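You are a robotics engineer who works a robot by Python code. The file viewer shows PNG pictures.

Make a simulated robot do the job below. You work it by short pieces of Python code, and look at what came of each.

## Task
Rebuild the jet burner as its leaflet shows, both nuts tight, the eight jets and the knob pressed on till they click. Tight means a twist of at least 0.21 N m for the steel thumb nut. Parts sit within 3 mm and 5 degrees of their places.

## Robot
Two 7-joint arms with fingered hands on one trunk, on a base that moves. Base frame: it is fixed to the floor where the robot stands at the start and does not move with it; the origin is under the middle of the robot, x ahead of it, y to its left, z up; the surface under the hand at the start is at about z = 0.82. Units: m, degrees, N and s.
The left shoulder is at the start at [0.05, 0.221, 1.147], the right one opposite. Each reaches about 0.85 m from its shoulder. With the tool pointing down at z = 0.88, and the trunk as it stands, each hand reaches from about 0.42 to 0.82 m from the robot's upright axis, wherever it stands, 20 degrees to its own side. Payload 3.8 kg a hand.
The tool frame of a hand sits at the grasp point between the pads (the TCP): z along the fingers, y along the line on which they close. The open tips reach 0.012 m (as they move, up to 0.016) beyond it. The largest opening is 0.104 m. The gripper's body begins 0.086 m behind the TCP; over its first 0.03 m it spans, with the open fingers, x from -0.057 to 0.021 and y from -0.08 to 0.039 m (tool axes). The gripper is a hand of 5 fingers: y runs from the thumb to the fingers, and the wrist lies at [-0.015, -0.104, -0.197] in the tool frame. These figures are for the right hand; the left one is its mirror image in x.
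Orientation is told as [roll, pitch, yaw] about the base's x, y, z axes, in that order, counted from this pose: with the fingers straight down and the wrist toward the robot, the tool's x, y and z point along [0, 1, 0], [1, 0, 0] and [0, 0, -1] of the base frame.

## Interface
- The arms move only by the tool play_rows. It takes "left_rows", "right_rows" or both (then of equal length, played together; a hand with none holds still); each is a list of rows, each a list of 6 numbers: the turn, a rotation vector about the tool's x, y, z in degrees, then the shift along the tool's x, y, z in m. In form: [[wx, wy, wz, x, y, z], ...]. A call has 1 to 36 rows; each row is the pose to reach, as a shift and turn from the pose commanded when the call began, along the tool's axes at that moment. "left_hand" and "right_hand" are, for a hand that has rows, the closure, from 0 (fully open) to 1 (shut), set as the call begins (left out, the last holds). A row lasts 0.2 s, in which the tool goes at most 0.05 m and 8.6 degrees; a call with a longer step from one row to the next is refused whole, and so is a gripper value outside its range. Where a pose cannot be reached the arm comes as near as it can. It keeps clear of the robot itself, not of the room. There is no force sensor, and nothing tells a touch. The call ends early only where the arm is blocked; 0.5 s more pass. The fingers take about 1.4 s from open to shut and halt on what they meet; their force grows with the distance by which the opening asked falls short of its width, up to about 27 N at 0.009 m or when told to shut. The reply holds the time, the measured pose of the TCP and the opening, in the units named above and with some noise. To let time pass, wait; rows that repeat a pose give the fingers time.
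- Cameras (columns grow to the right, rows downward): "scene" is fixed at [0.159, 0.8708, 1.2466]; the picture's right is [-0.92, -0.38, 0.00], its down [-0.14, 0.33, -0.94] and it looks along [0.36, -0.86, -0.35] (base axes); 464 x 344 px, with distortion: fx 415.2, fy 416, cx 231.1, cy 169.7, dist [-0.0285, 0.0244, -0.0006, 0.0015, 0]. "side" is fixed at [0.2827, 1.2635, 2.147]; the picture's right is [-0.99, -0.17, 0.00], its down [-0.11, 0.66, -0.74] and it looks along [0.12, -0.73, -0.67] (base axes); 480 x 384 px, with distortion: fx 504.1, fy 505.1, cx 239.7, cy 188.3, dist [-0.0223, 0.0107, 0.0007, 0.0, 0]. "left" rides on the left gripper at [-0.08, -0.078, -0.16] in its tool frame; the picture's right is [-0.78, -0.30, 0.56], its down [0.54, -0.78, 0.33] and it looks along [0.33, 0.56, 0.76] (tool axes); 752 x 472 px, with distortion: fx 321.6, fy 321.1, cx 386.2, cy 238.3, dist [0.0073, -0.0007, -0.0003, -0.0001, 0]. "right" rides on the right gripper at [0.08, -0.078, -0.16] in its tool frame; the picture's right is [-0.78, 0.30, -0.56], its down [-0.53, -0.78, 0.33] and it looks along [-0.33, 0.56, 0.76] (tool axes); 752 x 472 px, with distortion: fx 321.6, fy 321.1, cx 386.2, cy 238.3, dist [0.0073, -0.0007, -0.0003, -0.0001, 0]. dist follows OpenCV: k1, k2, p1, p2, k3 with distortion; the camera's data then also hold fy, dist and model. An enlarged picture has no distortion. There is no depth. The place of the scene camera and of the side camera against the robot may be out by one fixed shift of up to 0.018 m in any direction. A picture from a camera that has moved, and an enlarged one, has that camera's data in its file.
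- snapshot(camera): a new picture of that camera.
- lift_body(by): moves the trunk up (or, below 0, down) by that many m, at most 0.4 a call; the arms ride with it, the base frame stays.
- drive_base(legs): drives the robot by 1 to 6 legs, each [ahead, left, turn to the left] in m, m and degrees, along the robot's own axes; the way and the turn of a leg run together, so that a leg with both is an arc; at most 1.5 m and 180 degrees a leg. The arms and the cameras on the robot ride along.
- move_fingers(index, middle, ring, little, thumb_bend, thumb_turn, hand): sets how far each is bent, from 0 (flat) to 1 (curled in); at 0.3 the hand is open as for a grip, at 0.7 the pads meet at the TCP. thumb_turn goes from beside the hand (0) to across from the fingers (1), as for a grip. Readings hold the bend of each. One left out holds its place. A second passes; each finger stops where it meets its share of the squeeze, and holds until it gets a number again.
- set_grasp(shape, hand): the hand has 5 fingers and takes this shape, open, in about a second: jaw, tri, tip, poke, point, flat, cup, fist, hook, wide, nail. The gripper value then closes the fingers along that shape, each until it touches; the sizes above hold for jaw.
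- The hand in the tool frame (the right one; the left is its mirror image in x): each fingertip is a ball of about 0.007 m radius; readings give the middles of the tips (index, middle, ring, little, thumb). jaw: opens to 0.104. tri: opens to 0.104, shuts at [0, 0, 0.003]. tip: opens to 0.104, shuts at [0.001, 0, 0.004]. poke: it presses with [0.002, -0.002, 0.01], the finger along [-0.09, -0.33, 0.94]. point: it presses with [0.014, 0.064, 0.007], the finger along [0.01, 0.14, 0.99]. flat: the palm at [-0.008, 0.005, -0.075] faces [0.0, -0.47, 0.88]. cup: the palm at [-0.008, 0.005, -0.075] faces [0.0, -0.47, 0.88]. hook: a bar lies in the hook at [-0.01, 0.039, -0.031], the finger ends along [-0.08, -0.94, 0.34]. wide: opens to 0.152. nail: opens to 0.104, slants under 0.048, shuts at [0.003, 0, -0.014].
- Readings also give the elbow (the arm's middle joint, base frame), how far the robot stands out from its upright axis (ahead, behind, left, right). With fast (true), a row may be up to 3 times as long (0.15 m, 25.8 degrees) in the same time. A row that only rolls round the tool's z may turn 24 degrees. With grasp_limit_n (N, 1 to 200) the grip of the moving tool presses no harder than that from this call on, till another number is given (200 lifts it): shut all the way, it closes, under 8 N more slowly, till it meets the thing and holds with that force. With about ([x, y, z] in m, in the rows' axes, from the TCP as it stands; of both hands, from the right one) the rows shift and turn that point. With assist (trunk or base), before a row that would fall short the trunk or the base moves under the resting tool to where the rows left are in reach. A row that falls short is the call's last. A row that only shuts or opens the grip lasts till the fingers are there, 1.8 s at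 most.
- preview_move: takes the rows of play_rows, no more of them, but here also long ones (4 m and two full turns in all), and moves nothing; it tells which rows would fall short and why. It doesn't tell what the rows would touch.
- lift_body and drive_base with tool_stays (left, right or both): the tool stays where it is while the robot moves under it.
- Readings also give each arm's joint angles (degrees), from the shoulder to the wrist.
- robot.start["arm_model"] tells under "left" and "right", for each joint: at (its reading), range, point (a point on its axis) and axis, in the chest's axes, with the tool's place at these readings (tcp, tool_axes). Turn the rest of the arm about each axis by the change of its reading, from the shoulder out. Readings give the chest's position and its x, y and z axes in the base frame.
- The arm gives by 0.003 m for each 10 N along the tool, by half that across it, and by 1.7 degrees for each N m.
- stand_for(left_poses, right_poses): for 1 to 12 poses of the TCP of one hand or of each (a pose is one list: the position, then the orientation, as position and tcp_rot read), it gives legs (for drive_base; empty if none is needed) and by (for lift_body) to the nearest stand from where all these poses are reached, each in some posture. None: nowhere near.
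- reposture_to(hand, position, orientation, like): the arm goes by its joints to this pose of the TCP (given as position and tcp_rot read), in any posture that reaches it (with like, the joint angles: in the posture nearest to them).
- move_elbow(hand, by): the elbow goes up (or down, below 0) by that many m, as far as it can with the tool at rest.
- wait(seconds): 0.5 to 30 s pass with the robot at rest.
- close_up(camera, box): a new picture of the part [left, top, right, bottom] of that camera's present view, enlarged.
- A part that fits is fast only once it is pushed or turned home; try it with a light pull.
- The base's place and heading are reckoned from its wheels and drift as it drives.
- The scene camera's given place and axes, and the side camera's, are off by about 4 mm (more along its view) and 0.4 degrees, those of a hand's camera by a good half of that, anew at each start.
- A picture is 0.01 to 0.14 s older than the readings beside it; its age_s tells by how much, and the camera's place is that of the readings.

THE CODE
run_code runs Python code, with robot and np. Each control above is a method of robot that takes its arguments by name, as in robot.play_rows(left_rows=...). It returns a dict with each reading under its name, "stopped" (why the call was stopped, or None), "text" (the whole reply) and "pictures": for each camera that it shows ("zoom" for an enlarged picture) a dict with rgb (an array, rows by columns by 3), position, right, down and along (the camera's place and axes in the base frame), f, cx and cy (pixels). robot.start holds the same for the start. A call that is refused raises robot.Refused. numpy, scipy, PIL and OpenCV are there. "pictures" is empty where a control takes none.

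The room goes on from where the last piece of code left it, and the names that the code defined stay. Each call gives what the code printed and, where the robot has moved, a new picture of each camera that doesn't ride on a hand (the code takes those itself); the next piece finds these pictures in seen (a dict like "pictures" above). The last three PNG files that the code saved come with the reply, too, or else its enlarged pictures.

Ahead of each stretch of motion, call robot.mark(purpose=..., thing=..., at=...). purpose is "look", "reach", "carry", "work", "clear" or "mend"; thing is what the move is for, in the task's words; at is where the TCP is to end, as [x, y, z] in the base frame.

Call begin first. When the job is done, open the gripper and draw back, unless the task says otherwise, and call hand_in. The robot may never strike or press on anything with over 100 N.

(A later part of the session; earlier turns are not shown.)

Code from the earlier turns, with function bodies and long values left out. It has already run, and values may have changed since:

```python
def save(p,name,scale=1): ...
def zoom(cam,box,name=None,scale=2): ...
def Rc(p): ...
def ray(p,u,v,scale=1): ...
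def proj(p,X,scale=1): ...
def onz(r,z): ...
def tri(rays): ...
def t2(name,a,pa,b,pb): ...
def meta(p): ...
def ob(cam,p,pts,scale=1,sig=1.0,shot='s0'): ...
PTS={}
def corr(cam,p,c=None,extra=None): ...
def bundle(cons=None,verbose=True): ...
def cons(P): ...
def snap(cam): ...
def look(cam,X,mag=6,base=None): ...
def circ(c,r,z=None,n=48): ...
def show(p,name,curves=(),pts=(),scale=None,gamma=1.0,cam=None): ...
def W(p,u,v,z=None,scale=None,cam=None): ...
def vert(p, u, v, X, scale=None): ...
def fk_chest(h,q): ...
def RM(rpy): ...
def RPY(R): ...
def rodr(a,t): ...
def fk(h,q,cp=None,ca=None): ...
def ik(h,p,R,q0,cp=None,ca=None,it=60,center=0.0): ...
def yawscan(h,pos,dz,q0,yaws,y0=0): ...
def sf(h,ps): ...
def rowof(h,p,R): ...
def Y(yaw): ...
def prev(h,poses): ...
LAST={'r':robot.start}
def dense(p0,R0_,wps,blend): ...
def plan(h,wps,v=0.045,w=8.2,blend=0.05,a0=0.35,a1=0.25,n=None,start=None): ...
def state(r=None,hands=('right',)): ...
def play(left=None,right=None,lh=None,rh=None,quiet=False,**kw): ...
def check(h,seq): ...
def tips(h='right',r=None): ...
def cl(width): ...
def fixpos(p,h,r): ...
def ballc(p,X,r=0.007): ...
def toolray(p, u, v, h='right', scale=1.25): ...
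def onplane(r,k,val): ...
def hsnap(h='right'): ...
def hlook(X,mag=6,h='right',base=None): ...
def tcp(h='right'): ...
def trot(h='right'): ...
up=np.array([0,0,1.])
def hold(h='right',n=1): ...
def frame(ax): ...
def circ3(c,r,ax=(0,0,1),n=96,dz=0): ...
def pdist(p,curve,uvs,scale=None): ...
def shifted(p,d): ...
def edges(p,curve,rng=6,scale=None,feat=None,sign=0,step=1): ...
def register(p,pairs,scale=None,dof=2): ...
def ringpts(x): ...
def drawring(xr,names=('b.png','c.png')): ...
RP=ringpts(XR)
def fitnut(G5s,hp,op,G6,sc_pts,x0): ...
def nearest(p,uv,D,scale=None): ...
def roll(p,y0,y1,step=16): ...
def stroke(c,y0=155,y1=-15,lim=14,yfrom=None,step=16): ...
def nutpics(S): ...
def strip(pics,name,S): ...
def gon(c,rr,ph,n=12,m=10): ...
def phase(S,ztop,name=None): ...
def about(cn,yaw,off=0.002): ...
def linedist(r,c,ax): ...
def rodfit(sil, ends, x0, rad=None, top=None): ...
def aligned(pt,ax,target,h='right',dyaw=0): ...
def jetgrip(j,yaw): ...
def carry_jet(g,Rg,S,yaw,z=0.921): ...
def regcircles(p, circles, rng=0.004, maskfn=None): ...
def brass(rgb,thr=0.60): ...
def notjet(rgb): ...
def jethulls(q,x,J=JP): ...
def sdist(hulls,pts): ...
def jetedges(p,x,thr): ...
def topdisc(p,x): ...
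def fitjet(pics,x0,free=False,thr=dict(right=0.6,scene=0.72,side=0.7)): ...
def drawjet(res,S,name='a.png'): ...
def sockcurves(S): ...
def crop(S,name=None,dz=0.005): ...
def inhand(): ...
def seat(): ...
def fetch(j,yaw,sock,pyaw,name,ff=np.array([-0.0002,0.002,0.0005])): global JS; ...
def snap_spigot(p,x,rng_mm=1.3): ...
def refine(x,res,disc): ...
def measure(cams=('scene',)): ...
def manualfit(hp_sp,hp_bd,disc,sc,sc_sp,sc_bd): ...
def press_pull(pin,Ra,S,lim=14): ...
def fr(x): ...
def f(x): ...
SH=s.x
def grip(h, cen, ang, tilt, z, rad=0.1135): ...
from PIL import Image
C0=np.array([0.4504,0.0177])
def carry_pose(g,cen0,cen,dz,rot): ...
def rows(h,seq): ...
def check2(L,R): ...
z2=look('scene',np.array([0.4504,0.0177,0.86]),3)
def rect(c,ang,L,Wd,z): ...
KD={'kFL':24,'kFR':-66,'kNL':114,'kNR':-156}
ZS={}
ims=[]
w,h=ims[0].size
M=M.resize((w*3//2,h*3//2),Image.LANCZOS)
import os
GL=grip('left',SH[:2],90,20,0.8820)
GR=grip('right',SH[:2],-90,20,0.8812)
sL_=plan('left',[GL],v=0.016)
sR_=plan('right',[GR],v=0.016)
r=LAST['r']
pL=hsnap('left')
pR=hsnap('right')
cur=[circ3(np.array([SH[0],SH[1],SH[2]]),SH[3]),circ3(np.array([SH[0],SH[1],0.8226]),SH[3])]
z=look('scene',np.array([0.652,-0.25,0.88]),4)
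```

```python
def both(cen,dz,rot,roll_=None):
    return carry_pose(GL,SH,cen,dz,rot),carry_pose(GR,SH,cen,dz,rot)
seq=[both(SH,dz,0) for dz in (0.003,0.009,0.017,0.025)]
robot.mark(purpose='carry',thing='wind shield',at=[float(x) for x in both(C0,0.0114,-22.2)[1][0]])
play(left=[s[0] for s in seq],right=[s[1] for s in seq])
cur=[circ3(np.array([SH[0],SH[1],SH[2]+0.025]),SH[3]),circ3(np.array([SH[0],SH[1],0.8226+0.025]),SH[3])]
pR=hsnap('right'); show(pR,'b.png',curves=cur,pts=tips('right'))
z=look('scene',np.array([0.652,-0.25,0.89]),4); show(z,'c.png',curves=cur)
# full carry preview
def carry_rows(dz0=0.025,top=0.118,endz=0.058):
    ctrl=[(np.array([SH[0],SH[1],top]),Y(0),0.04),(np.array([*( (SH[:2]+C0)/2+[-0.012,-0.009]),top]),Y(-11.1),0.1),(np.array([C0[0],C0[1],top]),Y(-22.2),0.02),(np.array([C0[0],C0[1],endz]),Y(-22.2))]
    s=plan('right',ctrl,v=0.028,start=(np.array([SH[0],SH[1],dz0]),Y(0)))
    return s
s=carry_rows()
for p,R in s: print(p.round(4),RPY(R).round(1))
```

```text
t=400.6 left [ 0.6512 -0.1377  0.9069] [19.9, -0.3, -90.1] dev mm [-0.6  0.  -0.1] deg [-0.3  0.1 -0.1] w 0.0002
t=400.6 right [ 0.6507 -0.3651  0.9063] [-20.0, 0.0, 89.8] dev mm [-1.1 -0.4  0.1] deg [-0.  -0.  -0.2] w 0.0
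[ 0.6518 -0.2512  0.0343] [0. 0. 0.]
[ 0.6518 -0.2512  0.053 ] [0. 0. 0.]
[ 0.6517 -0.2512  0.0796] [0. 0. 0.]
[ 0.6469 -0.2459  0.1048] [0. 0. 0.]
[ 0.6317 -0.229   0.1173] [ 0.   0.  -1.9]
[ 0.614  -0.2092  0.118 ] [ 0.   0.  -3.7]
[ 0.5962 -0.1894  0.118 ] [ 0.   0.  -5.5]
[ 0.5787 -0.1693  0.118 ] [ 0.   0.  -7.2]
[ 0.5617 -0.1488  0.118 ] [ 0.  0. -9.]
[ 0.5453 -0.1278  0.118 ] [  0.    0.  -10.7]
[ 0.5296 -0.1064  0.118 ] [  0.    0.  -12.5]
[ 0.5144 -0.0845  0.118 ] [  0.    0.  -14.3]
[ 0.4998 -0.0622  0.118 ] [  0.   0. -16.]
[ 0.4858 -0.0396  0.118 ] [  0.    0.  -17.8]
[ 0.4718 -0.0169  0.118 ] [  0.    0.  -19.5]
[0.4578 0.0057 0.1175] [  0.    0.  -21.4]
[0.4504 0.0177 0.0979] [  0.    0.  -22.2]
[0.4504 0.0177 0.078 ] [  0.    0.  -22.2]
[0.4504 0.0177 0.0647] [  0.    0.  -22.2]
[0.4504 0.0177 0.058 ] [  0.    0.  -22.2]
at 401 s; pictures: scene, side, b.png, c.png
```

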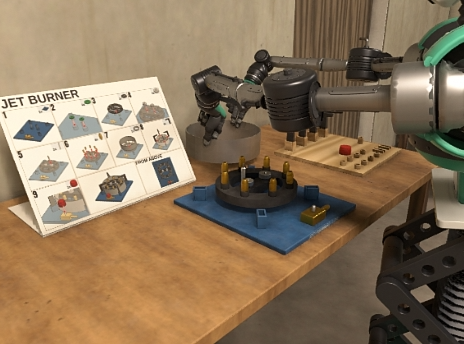

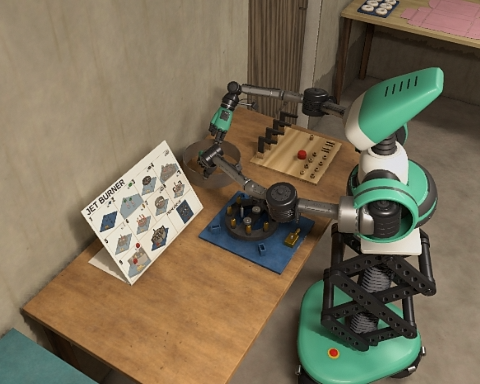

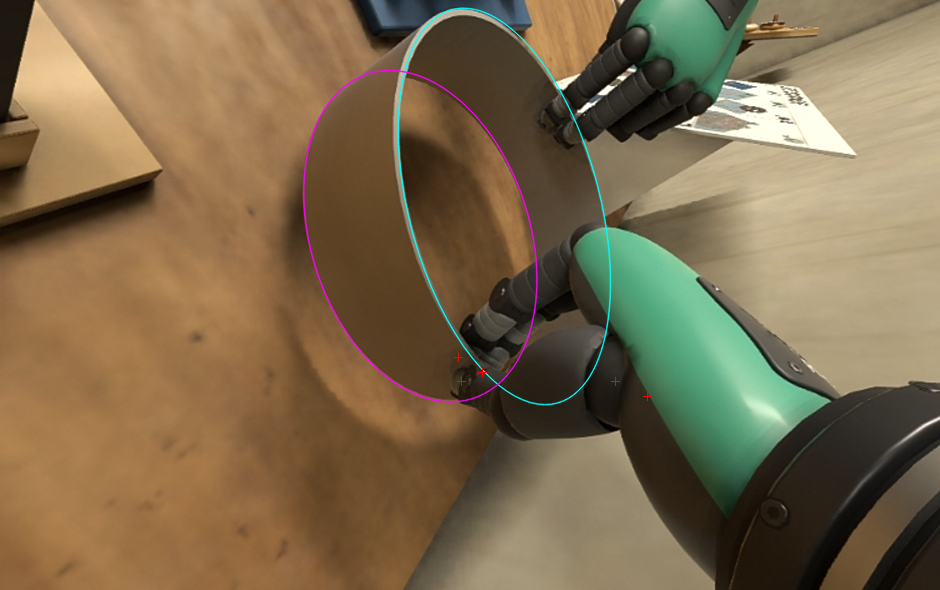

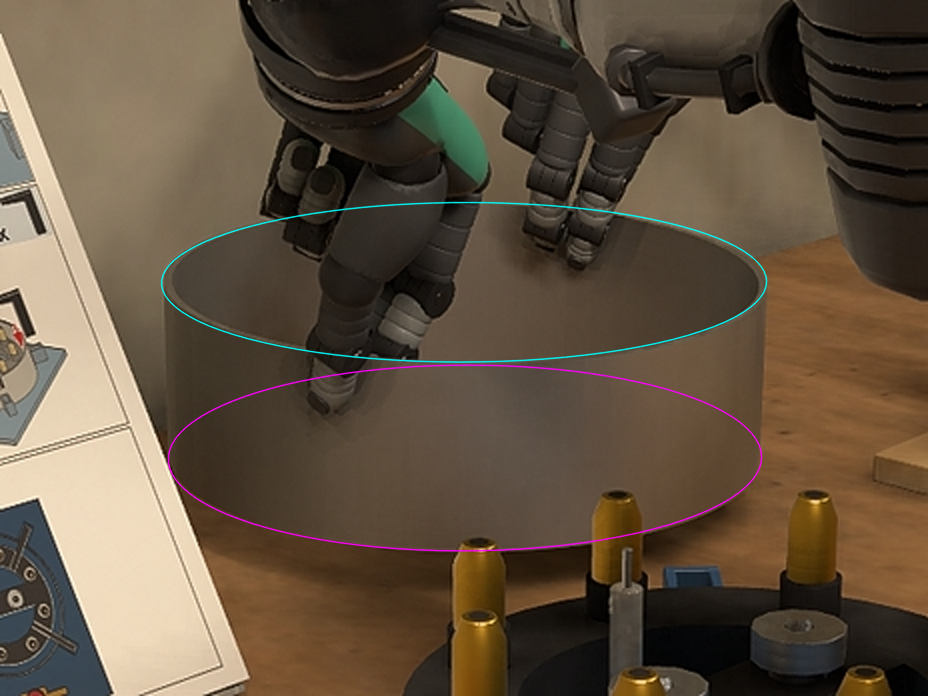

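```python
s=carry_rows(endz=0.050)
seq=[both(p[:2],p[2],RPY(R)[2]) for p,R in s]
r=check2([a[0] for a in seq],[a[1] for a in seq])
assert 'every row is in reach' in r['text'] and 'fall short' not in r['text']
play(left=[a[0] for a in seq],right=[a[1] for a in seq])
def shcurves(c,ax=(0,0,1),R=0.1151,H=0.0702):
    ax=np.array(ax,float); ax/=np.linalg.norm(ax)
    return [circ3(np.array(c)+ax*H,R,ax),circ3(np.array(c),R,ax)]
SOCK=[rect(PTS[k],KD[k],0.033,0.0186,0.864) for k in KD]
cur=shcurves([C0[0],C0[1],0.8226+0.05])
pL=hsnap('left'); pR=hsnap('right')
show(pL,'a.png',curves=cur+SOCK); show(pR,'b.png',curves=cur+SOCK)
zS=look('scene',np.array([C0[0],C0[1],0.89]),3); show(zS,'c.png',curves=cur+SOCK)
```

```text
20 rows; ['every row is in reach'] min tcp gap 0.227
t=405.2 left [0.4926 0.1229 0.9325] [19.9, -0.4, -112.1] dev mm [-0.7  0.1  0.5] deg [-0.33  0.24  0.1 ] w 0.0002
t=405.2 right [ 0.408  -0.0863  0.9317] [-20.1, 0.0, 67.9] dev mm [0.5 1.1 0.5] deg [-0.04 -0.09  0.1 ] w 0.0
at 405 s; pictures: scene, side, a.png, b.png, c.png
```

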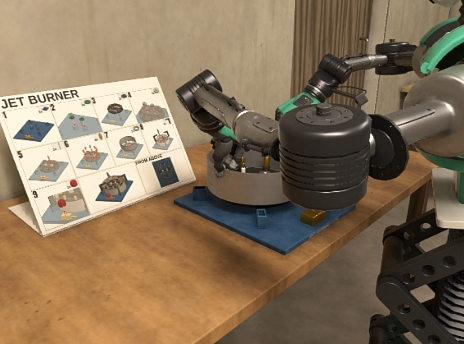

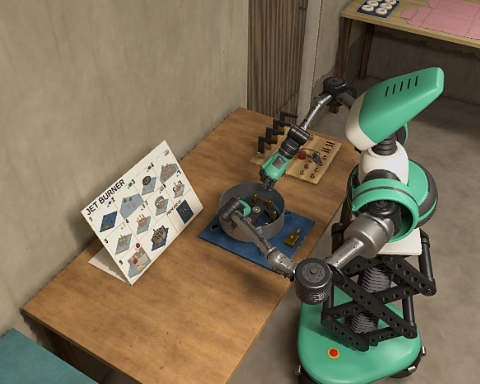

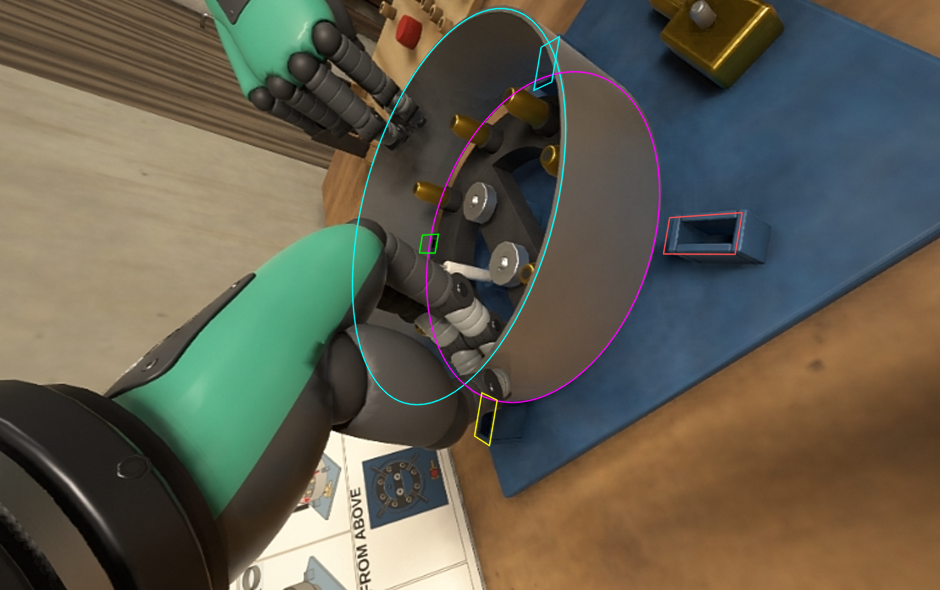

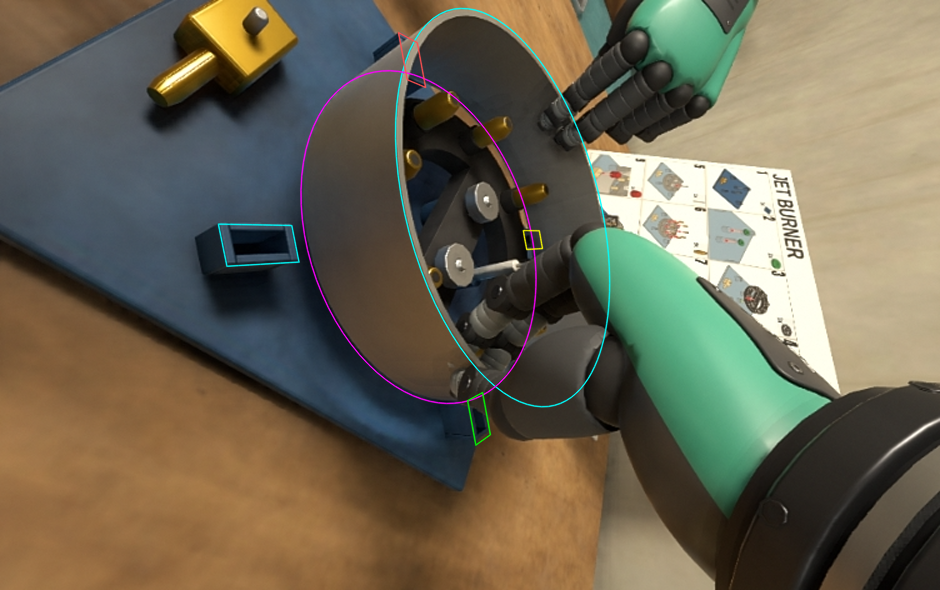

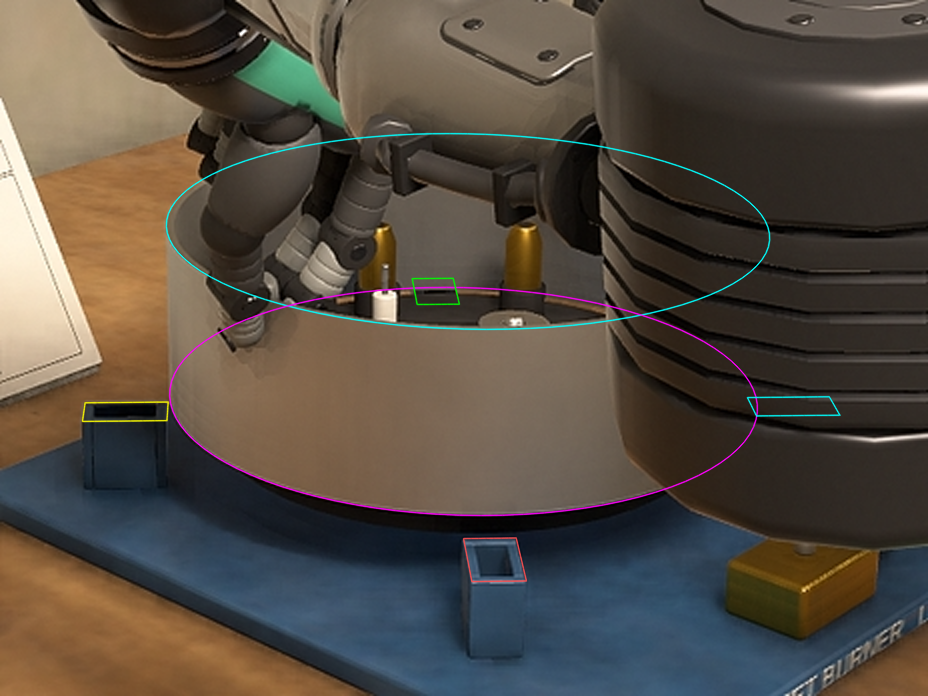

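```python
zD=look('side',np.array([C0[0],C0[1],0.90]),5); show(zD,'a.png',curves=cur+SOCK,gamma=0.8)
zS=look('scene',np.array([0.50,0.09,0.895]),5); show(zS,'b.png',curves=cur+SOCK,gamma=0.8)
show(zD,'c.png',gamma=0.8)
```

```text
at 405 s; pictures: a.png, b.png, c.png
```

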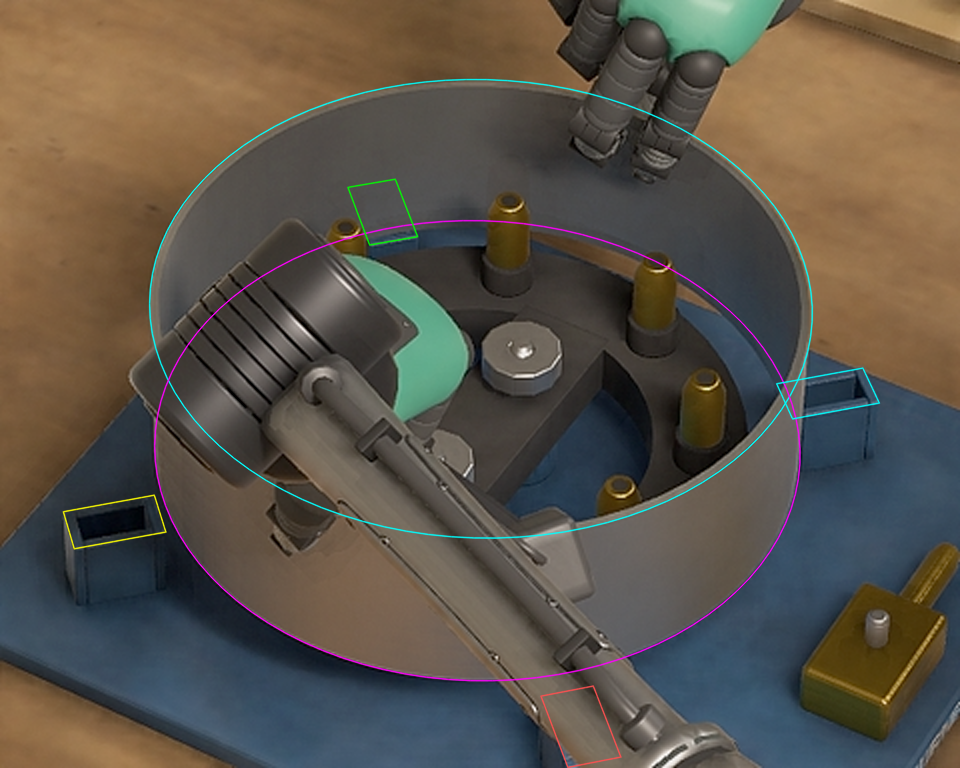

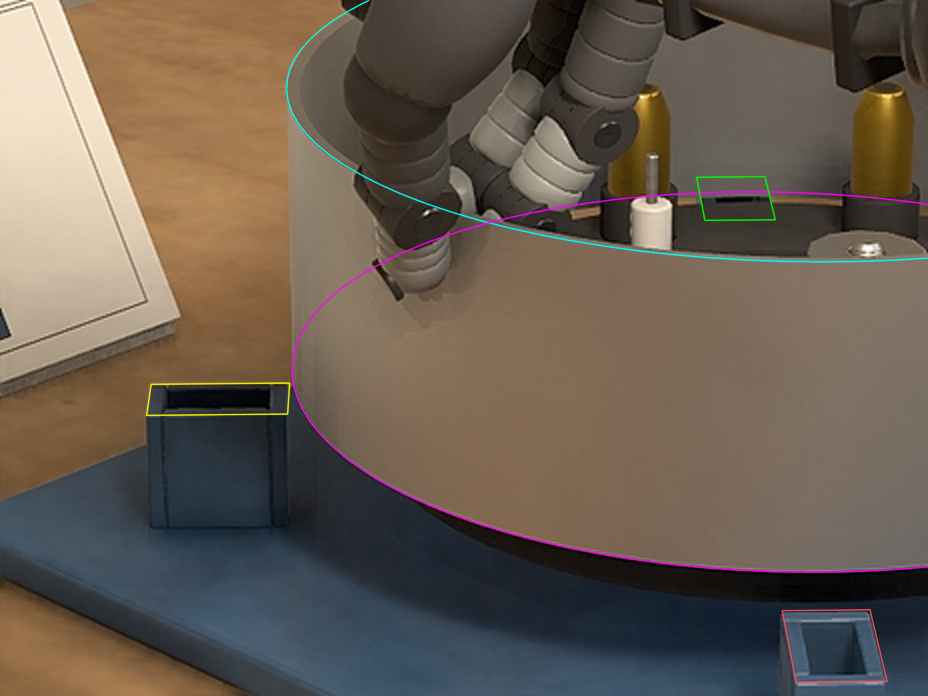

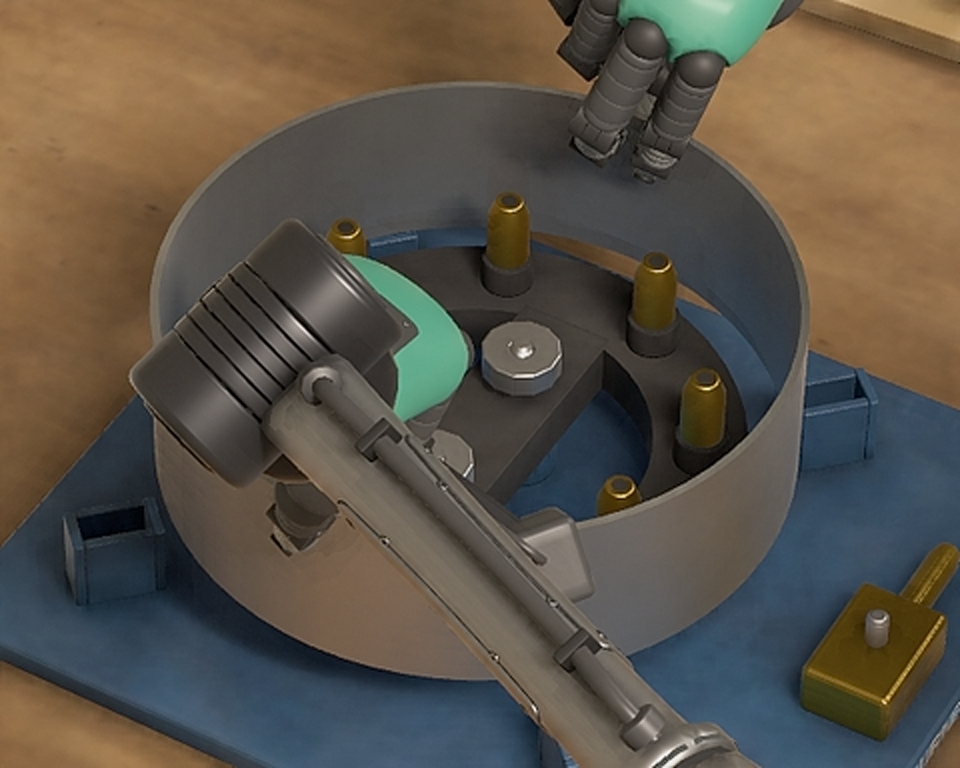

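```python
zR=hlook(PTS['kNR']+np.array([0.012,0.005,0.0]),4,'right'); zL=hlook(PTS['kNL']+np.array([0.005,-0.012,0.0]),4,'left')
def box(k,L=0.033,Wd=0.0186):
    return [rect(PTS[k],KD[k],L,Wd,0.864),rect(PTS[k],KD[k],0.0248,0.0106,0.864),rect(PTS[k],KD[k],L,Wd,0.834)]
show(zR,'a.png',curves=cur+box('kNR'),gamma=0.6); show(zL,'b.png',curves=cur+box('kNL'),gamma=0.6)
print(zR.keys(), zR['rgb'].shape)
```

```text
dict_keys(['position', 'right', 'down', 'along', 'f', 'cx', 'cy', 'age_s', 'rgb', 'cam']) (472, 752, 3)
at 405 s; pictures: a.png, b.png
```

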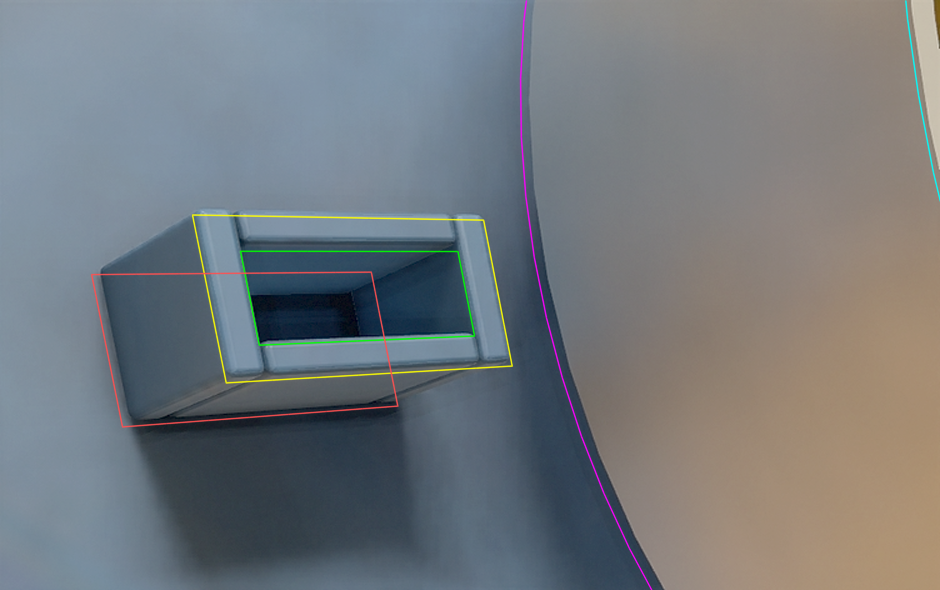

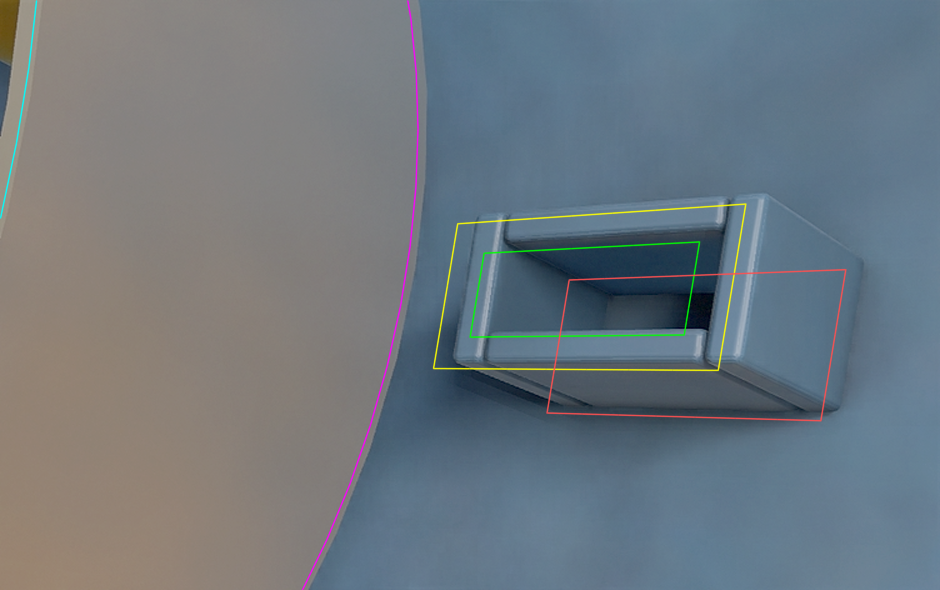

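```python
import cv2
from scipy.ndimage import map_coordinates, gaussian_filter
from scipy.optimize import least_squares
def pj(p,X):
    X=np.atleast_2d(X)-np.array(p['position']); z=X@np.array(p['along'])
    return np.stack([p['cx']+p['f']*(X@np.array(p['right']))/z, p['cy']+p.get('fy',p['f'])*(X@np.array(p['down']))/z],1)
def ringp(c,ax,R,h,angs):
    ax=np.array(ax,float); ax/=np.linalg.norm(ax)
    e1=np.array([1,0,0.])-ax[0]*ax; e1/=np.linalg.norm(e1); e2=np.cross(ax,e1)
    a=np.radians(angs)
    return np.array(c)+ax*h+R*(np.cos(a)[:,None]*e1+np.sin(a)[:,None]*e2)
def findedges(p,X,X2,rng,minc=2.0):
    u=pj(p,X); t=pj(p,X2)-u; t/=np.linalg.norm(t,axis=1)[:,None]; n=np.stack([t[:,1],-t[:,0]],1)
    im=gaussian_filter(p['rgb'].astype(float),(0.7,0.7,0)); H_,W_=im.shape[:2]
    s=np.arange(-rng,rng+.01,0.25); out=[]
    for i in range(len(u)):
        if not(rng+3<u[i,0]<W_-rng-3 and rng+3<u[i,1]<H_-rng-3): out.append(None); continue
        prof=0
        for k in (-2,0,2):
            q=u[i]+s[:,None]*n[i]+k*t[i]
            prof=prof+np.stack([map_coordinates(im[...,c],[q[:,1],q[:,0]],order=1) for c in range(3)],1)/3
        g=np.linalg.norm(np.gradient(prof,0.25,axis=0),axis=1); j=g.argmax()
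        if g[j]<minc or j<2 or j>len(s)-3: out.append(None); continue
        out.append((u[i]+s[j]*n[i],n[i]))
    return out
print(pj(zS,PTS['kNL'])*2, zS['rgb'].shape)
def regshift(p,X,du,dv,scale=1.25):
    # move camera so that X appears du,dv display px from where it is projected now
    z=(X-np.array(p['position']))@np.array(p['along'])
    q=dict(p); q['position']=np.array(p['position'])-(np.array(p['right'])*du+np.array(p['down'])*dv)/scale*z/p['f']; return q
zRr=regshift(zR,PTS['kNR'],-0.5,-5); zLr=regshift(zL,PTS['kNL'],21,-8)
c0=np.array([C0[0],C0[1],0.8726]); Rm=0.1146; Hm=0.0702
obs=[]
def add(p,angs,h,dr,rng,name,wt=1):
    angs=np.array(angs,float)
    E=findedges(p,ringp(c0,up,Rm+dr,h*Hm,angs),ringp(c0,up,Rm+dr,h*Hm,angs+0.2),rng)
    for a,e in zip(angs,E):
        if e is not None: obs.append((p,a,h,dr,e[0],e[1],name,wt))
add(zS,np.arange(32,125,2),0,0,3,'S bot'); add(zS,np.arange(-10,25,2),1,0,2.5,'S top',.5)
add(zD,np.arange(20,92,3),0,0,3,'D bot'); add(zD,np.arange(130,178,3),0,0,3,'D bot2'); add(zD,np.r_[np.arange(-95,5,3),np.arange(-175,-128,3)],1,0,3,'D top')
add(zD,np.r_[np.arange(-85,-55,2),np.arange(-150,-120,2),np.arange(-112,-98,2)],0,-0.003,3,'D in',0.5)
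add(zRr,np.arange(170,235,1.5),0,0,14,'R bot'); add(zLr,np.arange(80,150,1.5),0,0,14,'L bot')
def res(x,vec=False):
    c=x[:3]/1000+c0; ax=[x[3]/100,x[4]/100,1]; R=Rm+x[5]/1000; H=Hm+x[6]/1000; o=[]
    for p,a,h,dr,u,n,name,wt in obs:
        X=ringp(c,ax,R+dr,h*H,np.array([a])); z=((X-np.array(p['position']))@np.array(p['along']))[0]
        o.append(wt*((pj(p,X)[0]-u)@n)*z/p['f']*1000)
    return np.array(o) if vec else np.r_[o,x[6]/1.0]
f_=least_squares(res,np.zeros(7),loss='soft_l1',f_scale=0.25); print(f_.x.round(2))
rr=res(f_.x,True)
for nm in sorted(set(o[6] for o in obs)):
    v=np.array([r_ for r_,o in zip(rr,obs) if o[6]==nm]); print(nm,len(v),np.median(v).round(2),v.std().round(2))
x=f_.x; cur2=shcurves(c0+x[:3]/1000,[x[3]/100,x[4]/100,1],Rm+x[5]/1000,Hm+x[6]/1000)
show(zD,'a.png',curves=cur2+SOCK,gamma=0.8); show(zS,'b.png',curves=cur2+SOCK,gamma=0.8); show(zLr,'c.png',curves=cur2+box('kNL'),gamma=0.6)
```

```text
[[832.3914 645.3154]] (348, 464, 3)
[ 0.18 -1.5  -1.9   0.05 -0.94  0.09  0.07]
D bot 2 0.88 0.09
D bot2 8 -0.94 0.36
D in 12 -0.03 0.5
D top 46 -0.16 1.0
L bot 24 -0.06 0.21
R bot 24 0.14 0.31
S bot 46 0.02 0.1
S top 14 0.31 0.06
at 405 s; pictures: a.png, b.png, c.png
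```

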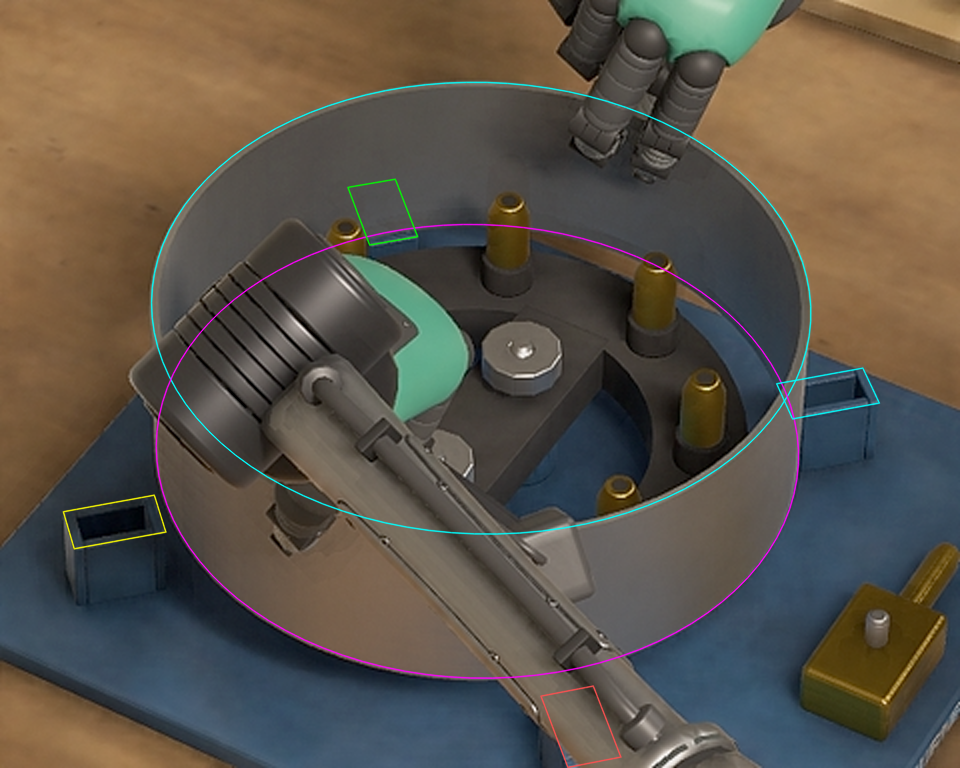

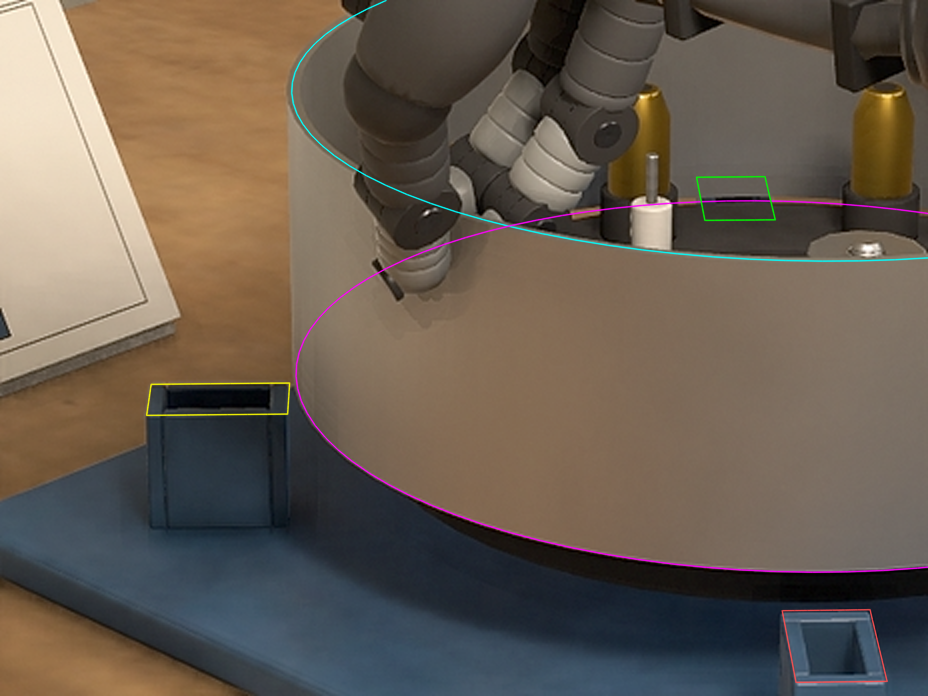

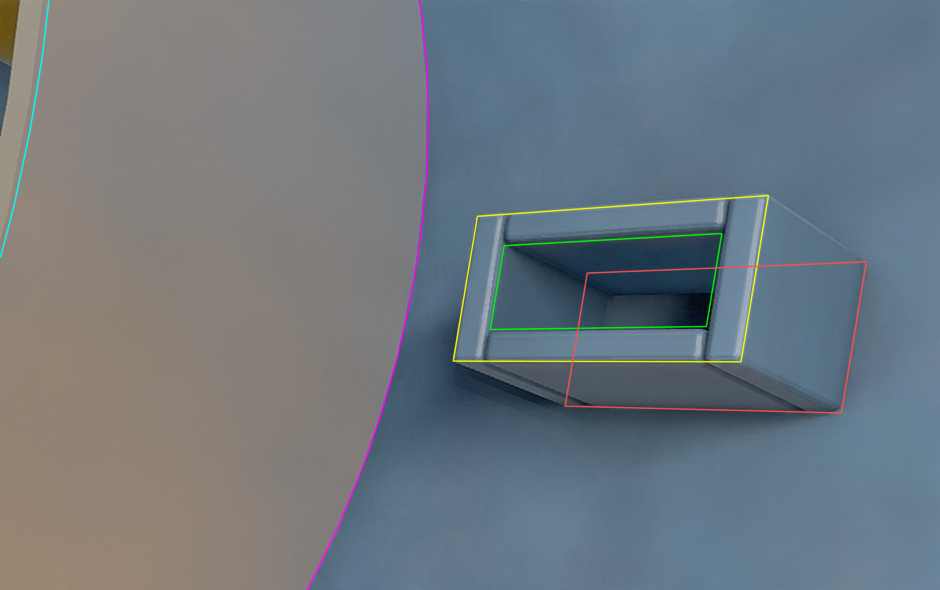

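```python
def regrect(p,ks,rng=2.0,L=0.033,Wd=0.0186):
    # shift camera in its picture plane so the sockets' outlines fit
    im=gaussian_filter(p['rgb'].astype(float),(0.7,0.7,0)); gx=np.gradient(im,axis=1); gy=np.gradient(im,axis=0); g=np.sqrt((gx**2+gy**2).sum(2))
    U=np.concatenate([pj(p,np.concatenate([rect(PTS[k],KD[k],L,Wd,0.864),rect(PTS[k],KD[k],0.0248,0.0106,0.864)])) for k in ks])
    best=max((map_coordinates(g,[U[:,1]+dv,U[:,0]+du],order=1).mean(),du,dv) for du in np.arange(-rng,rng+.01,.2) for dv in np.arange(-rng,rng+.01,.2))
    return best
print(regrect(zD,['kFL']),regrect(zD,['kNR']),regrect(zS,['kFL']),regrect(zS,['kNL']))
b=regrect(zD,['kFL','kNR']); print(b)
zDr=regshift(zD,c0,b[1],b[2],1)
obs=[]
c0=np.array([C0[0],C0[1],0.8715])
def addsil(p,sign,hs,rng,name,wt=1):
    d=np.array(p['position'])-c0; az=np.degrees(np.arctan2(d[1],d[0])); a=az+sign*np.degrees(np.arccos(Rm/np.hypot(d[0],d[1])))
    for h in hs:
        E=findedges(p,ringp(c0,up,Rm,h*Hm,np.array([a])),ringp(c0,up,Rm,h*Hm+0.001,np.array([a])),rng)
        if E[0] is not None: obs.append((p,a,h,0,E[0][0],E[0][1],name,wt))
add(zS,np.arange(32,125,2),0,0,3,'S bot'); add(zS,np.arange(-10,25,2),1,0,2.5,'S top',.5)
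addsil(zS,-1,np.linspace(0.02,0.98,25),3,'S sil')
add(zDr,np.arange(20,92,2),0,0,3,'D bot'); add(zDr,np.arange(130,178,3),0,0,3,'D bot2'); add(zDr,np.r_[np.arange(-95,5,3),np.arange(-175,-128,3)],1,0,1.8,'D top')
addsil(zDr,1,np.linspace(0.55,0.98,10),2.5,'D sil')
add(zDr,np.r_[np.arange(-85,-55,2),np.arange(-150,-120,2),np.arange(-112,-98,2)],0,-0.003,3,'D in',0.5)
add(zRr,np.arange(170,235,1.5),0,0,14,'R bot',0.7); add(zLr,np.arange(80,150,1.5),0,0,14,'L bot',0.7)
f_=least_squares(res,np.zeros(7),loss='soft_l1',f_scale=0.25); print(f_.x.round(2))
rr=res(f_.x,True)
for nm in sorted(set(o[6] for o in obs)):
    v=np.array([r_ for r_,o in zip(rr,obs) if o[6]==nm]); print(nm,len(v),np.median(v).round(2),v.std().round(2))
x=f_.x; cur2=shcurves(c0+x[:3]/1000,[x[3]/100,x[4]/100,1],Rm+x[5]/1000,Hm+x[6]/1000)
show(zDr,'a.png',curves=cur2+SOCK,gamma=0.8); show(zS,'b.png',curves=cur2+SOCK,gamma=0.8)
Kc=np.mean([PTS[k][:2] for k in KD],0); print('socket centre',Kc,'shield',c0+x[:3]/1000)
for k in KD:
    u=np.array([np.cos(np.radians(KD[k])),np.sin(np.radians(KD[k]))]); print(k,round(((PTS[k][:2]-(c0+x[:3]/1000)[:2])@u-0.0165-(Rm+x[5]/1000))*1000,2))
```

```text
(np.float64(8.388214315873336), np.float64(-2.0), np.float64(-2.0)) (np.float64(12.948742468664737), np.float64(-2.0), np.float64(-2.0)) (np.float64(16.723721026811592), np.float64(0.1999999999999993), np.float64(0.1999999999999993)) (np.float64(27.188210174852355), np.float64(-0.2000000000000004), np.float64(1.1999999999999993))
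(np.float64(10.668478392269037), np.float64(-2.0), np.float64(-2.0))
[ 0.55 -1.33 -0.74 -0.24 -1.08  0.24 -0.52]
D bot 7 -0.42 0.56
D bot2 16 0.51 0.6
D in 12 0.19 0.74
D sil 1 -1.33 0.0
D top 34 -0.21 0.64
L bot 24 -0.13 0.13
R bot 24 0.14 0.23
S bot 46 -0.03 0.15
S sil 25 -0.13 0.22
S top 15 0.2 0.1
socket centre [0.4506 0.0175] shield [0.4509 0.0164 0.8708]
kFL 1.32
kFR 0.59
kNL 2.29
kNR 0.73
at 405 s; pictures: a.png, b.png
```

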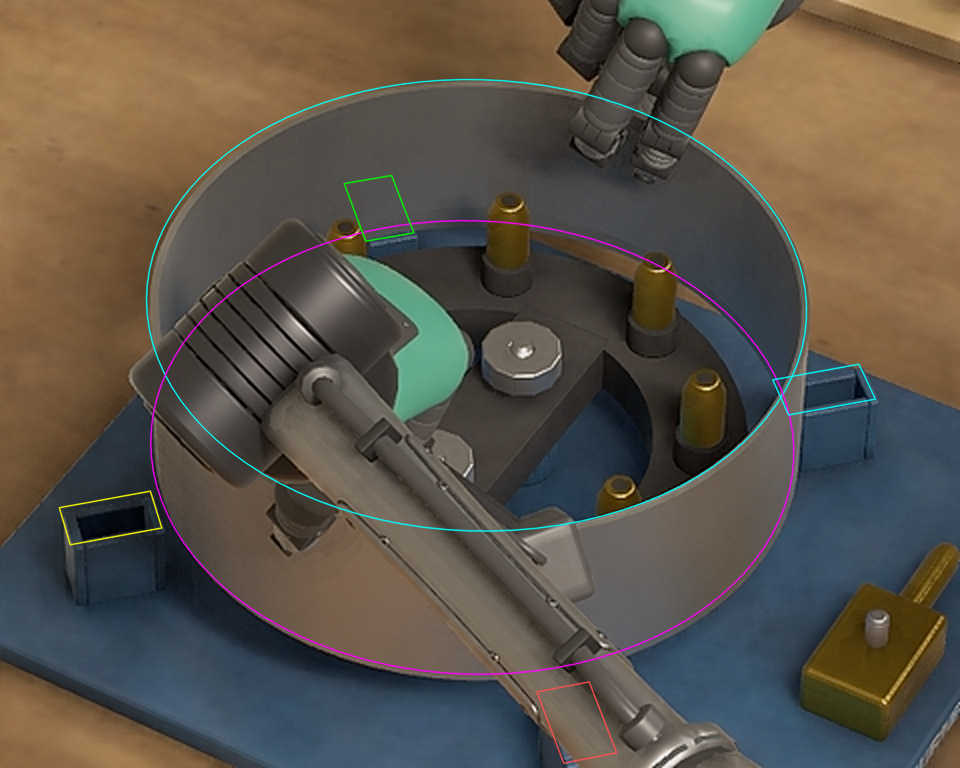

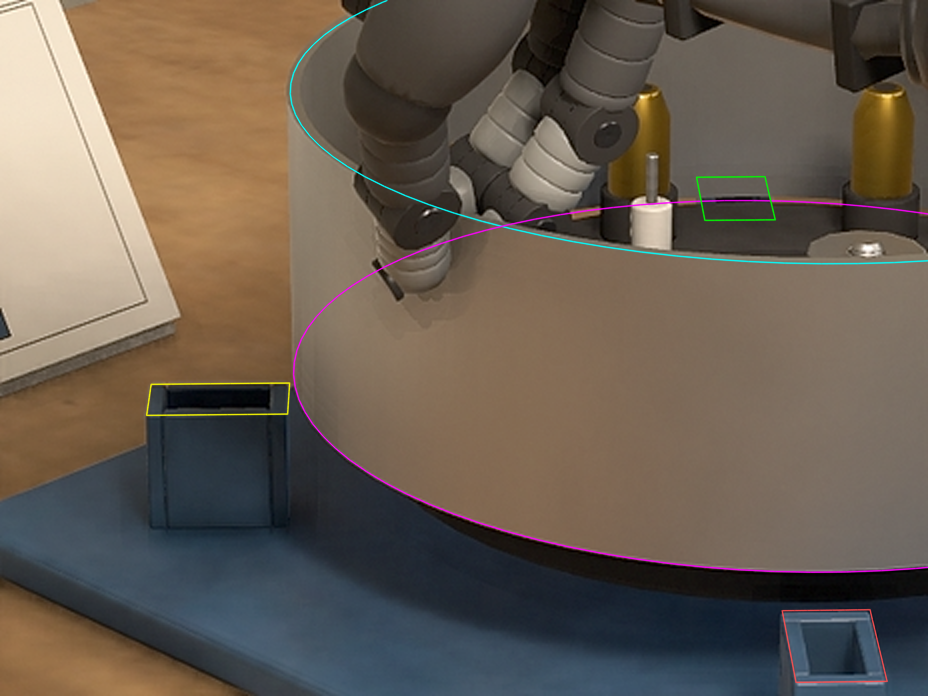

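```python
Cs=C0+np.array([-0.0002,0.0011])
seq=[both(Cs,dz,-22.2) for dz in (0.048,0.045,0.042,0.039,0.036)]
play(left=[a[0] for a in seq],right=[a[1] for a in seq])
cur=shcurves([C0[0],C0[1],0.8708-0.014],(0,-0.01,1),0.1148,0.070)
zS=look('scene',np.array([0.50,0.09,0.885]),5); show(zS,'c.png',curves=cur+SOCK,gamma=0.8)
zR=hlook(PTS['kNR']+np.array([0.012,0.005,0.0]),4,'right'); zL=hlook(PTS['kNL']+np.array([0.005,-0.012,0.0]),4,'left')
show(zR,'a.png',curves=cur+box('kNR'),gamma=0.6); show(zL,'b.png',curves=cur+box('kNL'),gamma=0.6)
```

```text
t=406.5 left [0.4935 0.1232 0.918 ] [19.8, -0.3, -112.1] dev mm [ 0.4 -0.7  0. ] deg [-0.2  0.3  0.1] w 0.0002
t=406.5 right [ 0.4072 -0.0862  0.9177] [-20.1, 0.0, 67.9] dev mm [-0.1  0.1  0.5] deg [-0.04 -0.09  0.1 ] w 0.0
at 407 s; pictures: scene, side, c.png, a.png, b.png
```

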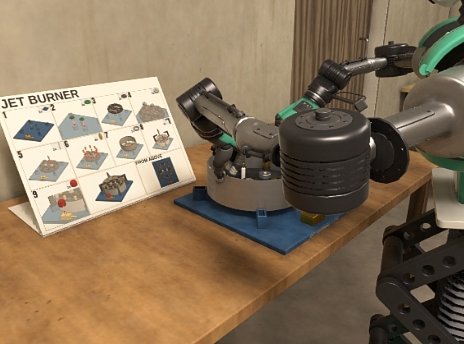

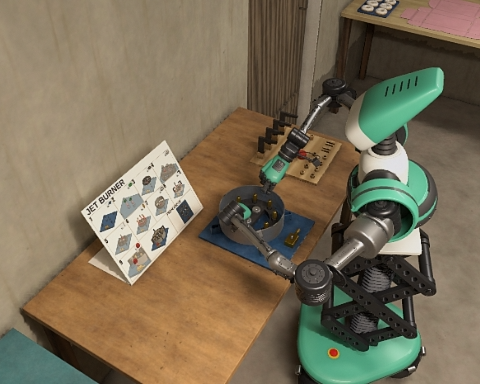

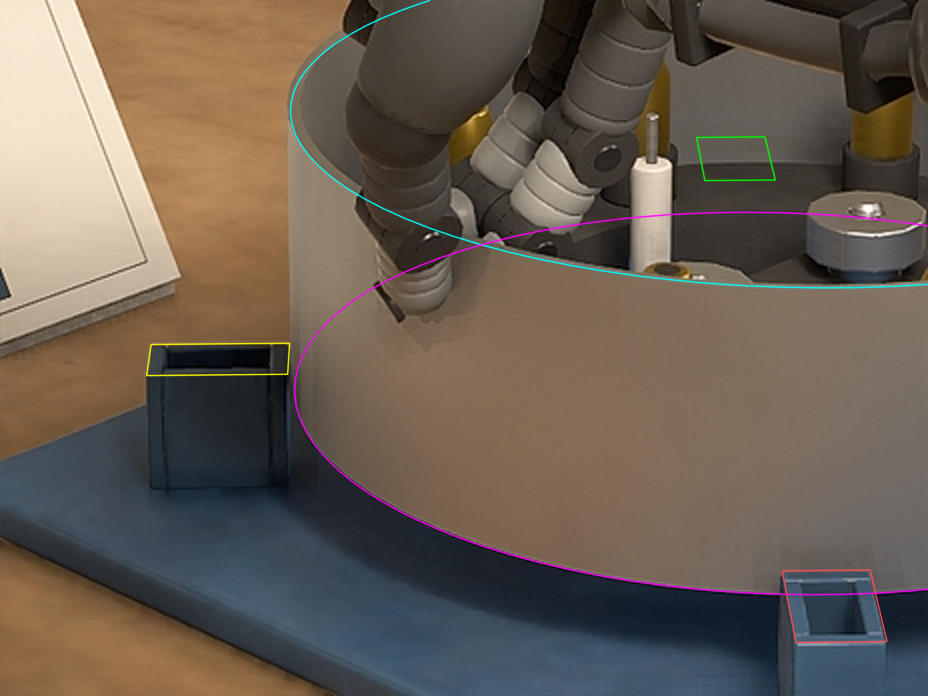

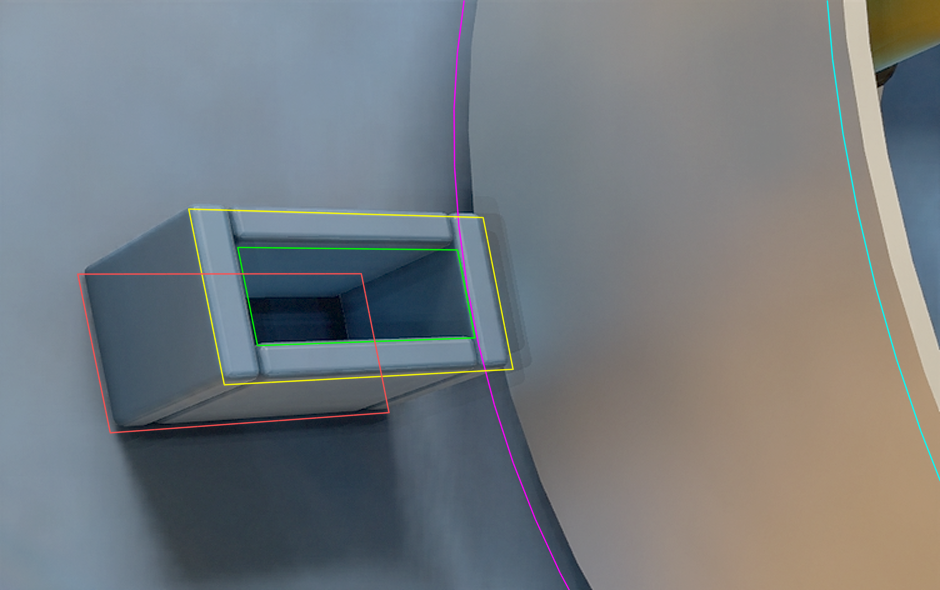

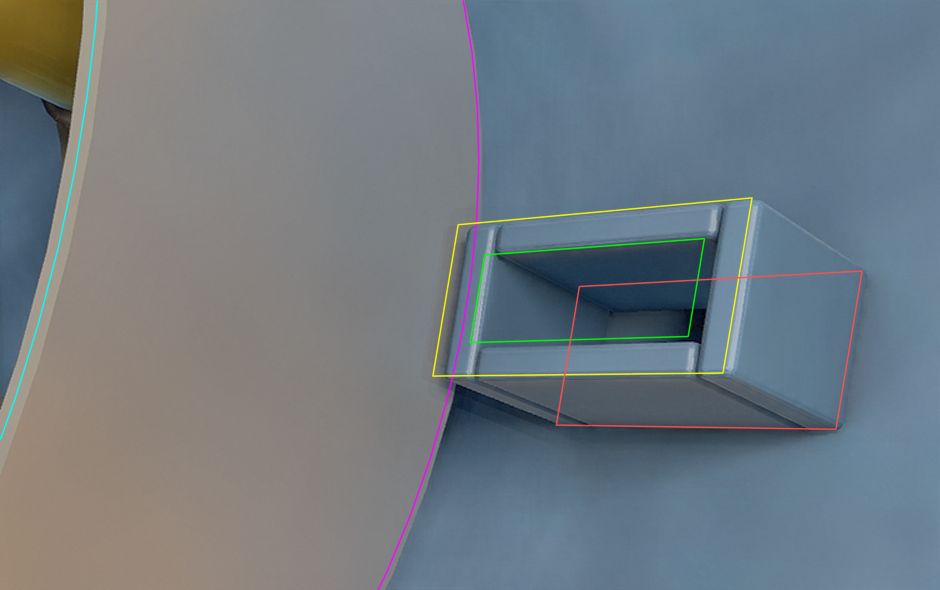

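```python
seq=[both(Cs,dz,-22.2) for dz in (0.032,0.026,0.020,0.016,0.013,0.0115)]
play(left=[a[0] for a in seq],right=[a[1] for a in seq])
cur=shcurves([C0[0],C0[1],0.834],(0,0,1),0.1148,0.070)
zS=look('scene',np.array([0.50,0.09,0.875]),5); show(zS,'c.png',curves=cur+SOCK,gamma=0.8)
zD=look('side',np.array([C0[0],C0[1],0.875]),5); show(zD,'a.png',curves=cur+SOCK,gamma=0.8)
```

```text
t=408.0 left [0.4931 0.1254 0.8933] [19.8, -0.5, -112.0] dev mm [ 0.   1.5 -0.2] deg [-0.39  0.37  0.2 ] w 0.0002
t=408.0 right [ 0.4071 -0.0851  0.894 ] [-20.1, 0.0, 67.9] dev mm [-0.2  1.2  1.3] deg [-0.04 -0.09  0.1 ] w 0.0
at 409 s; pictures: scene, side, c.png, a.png
```

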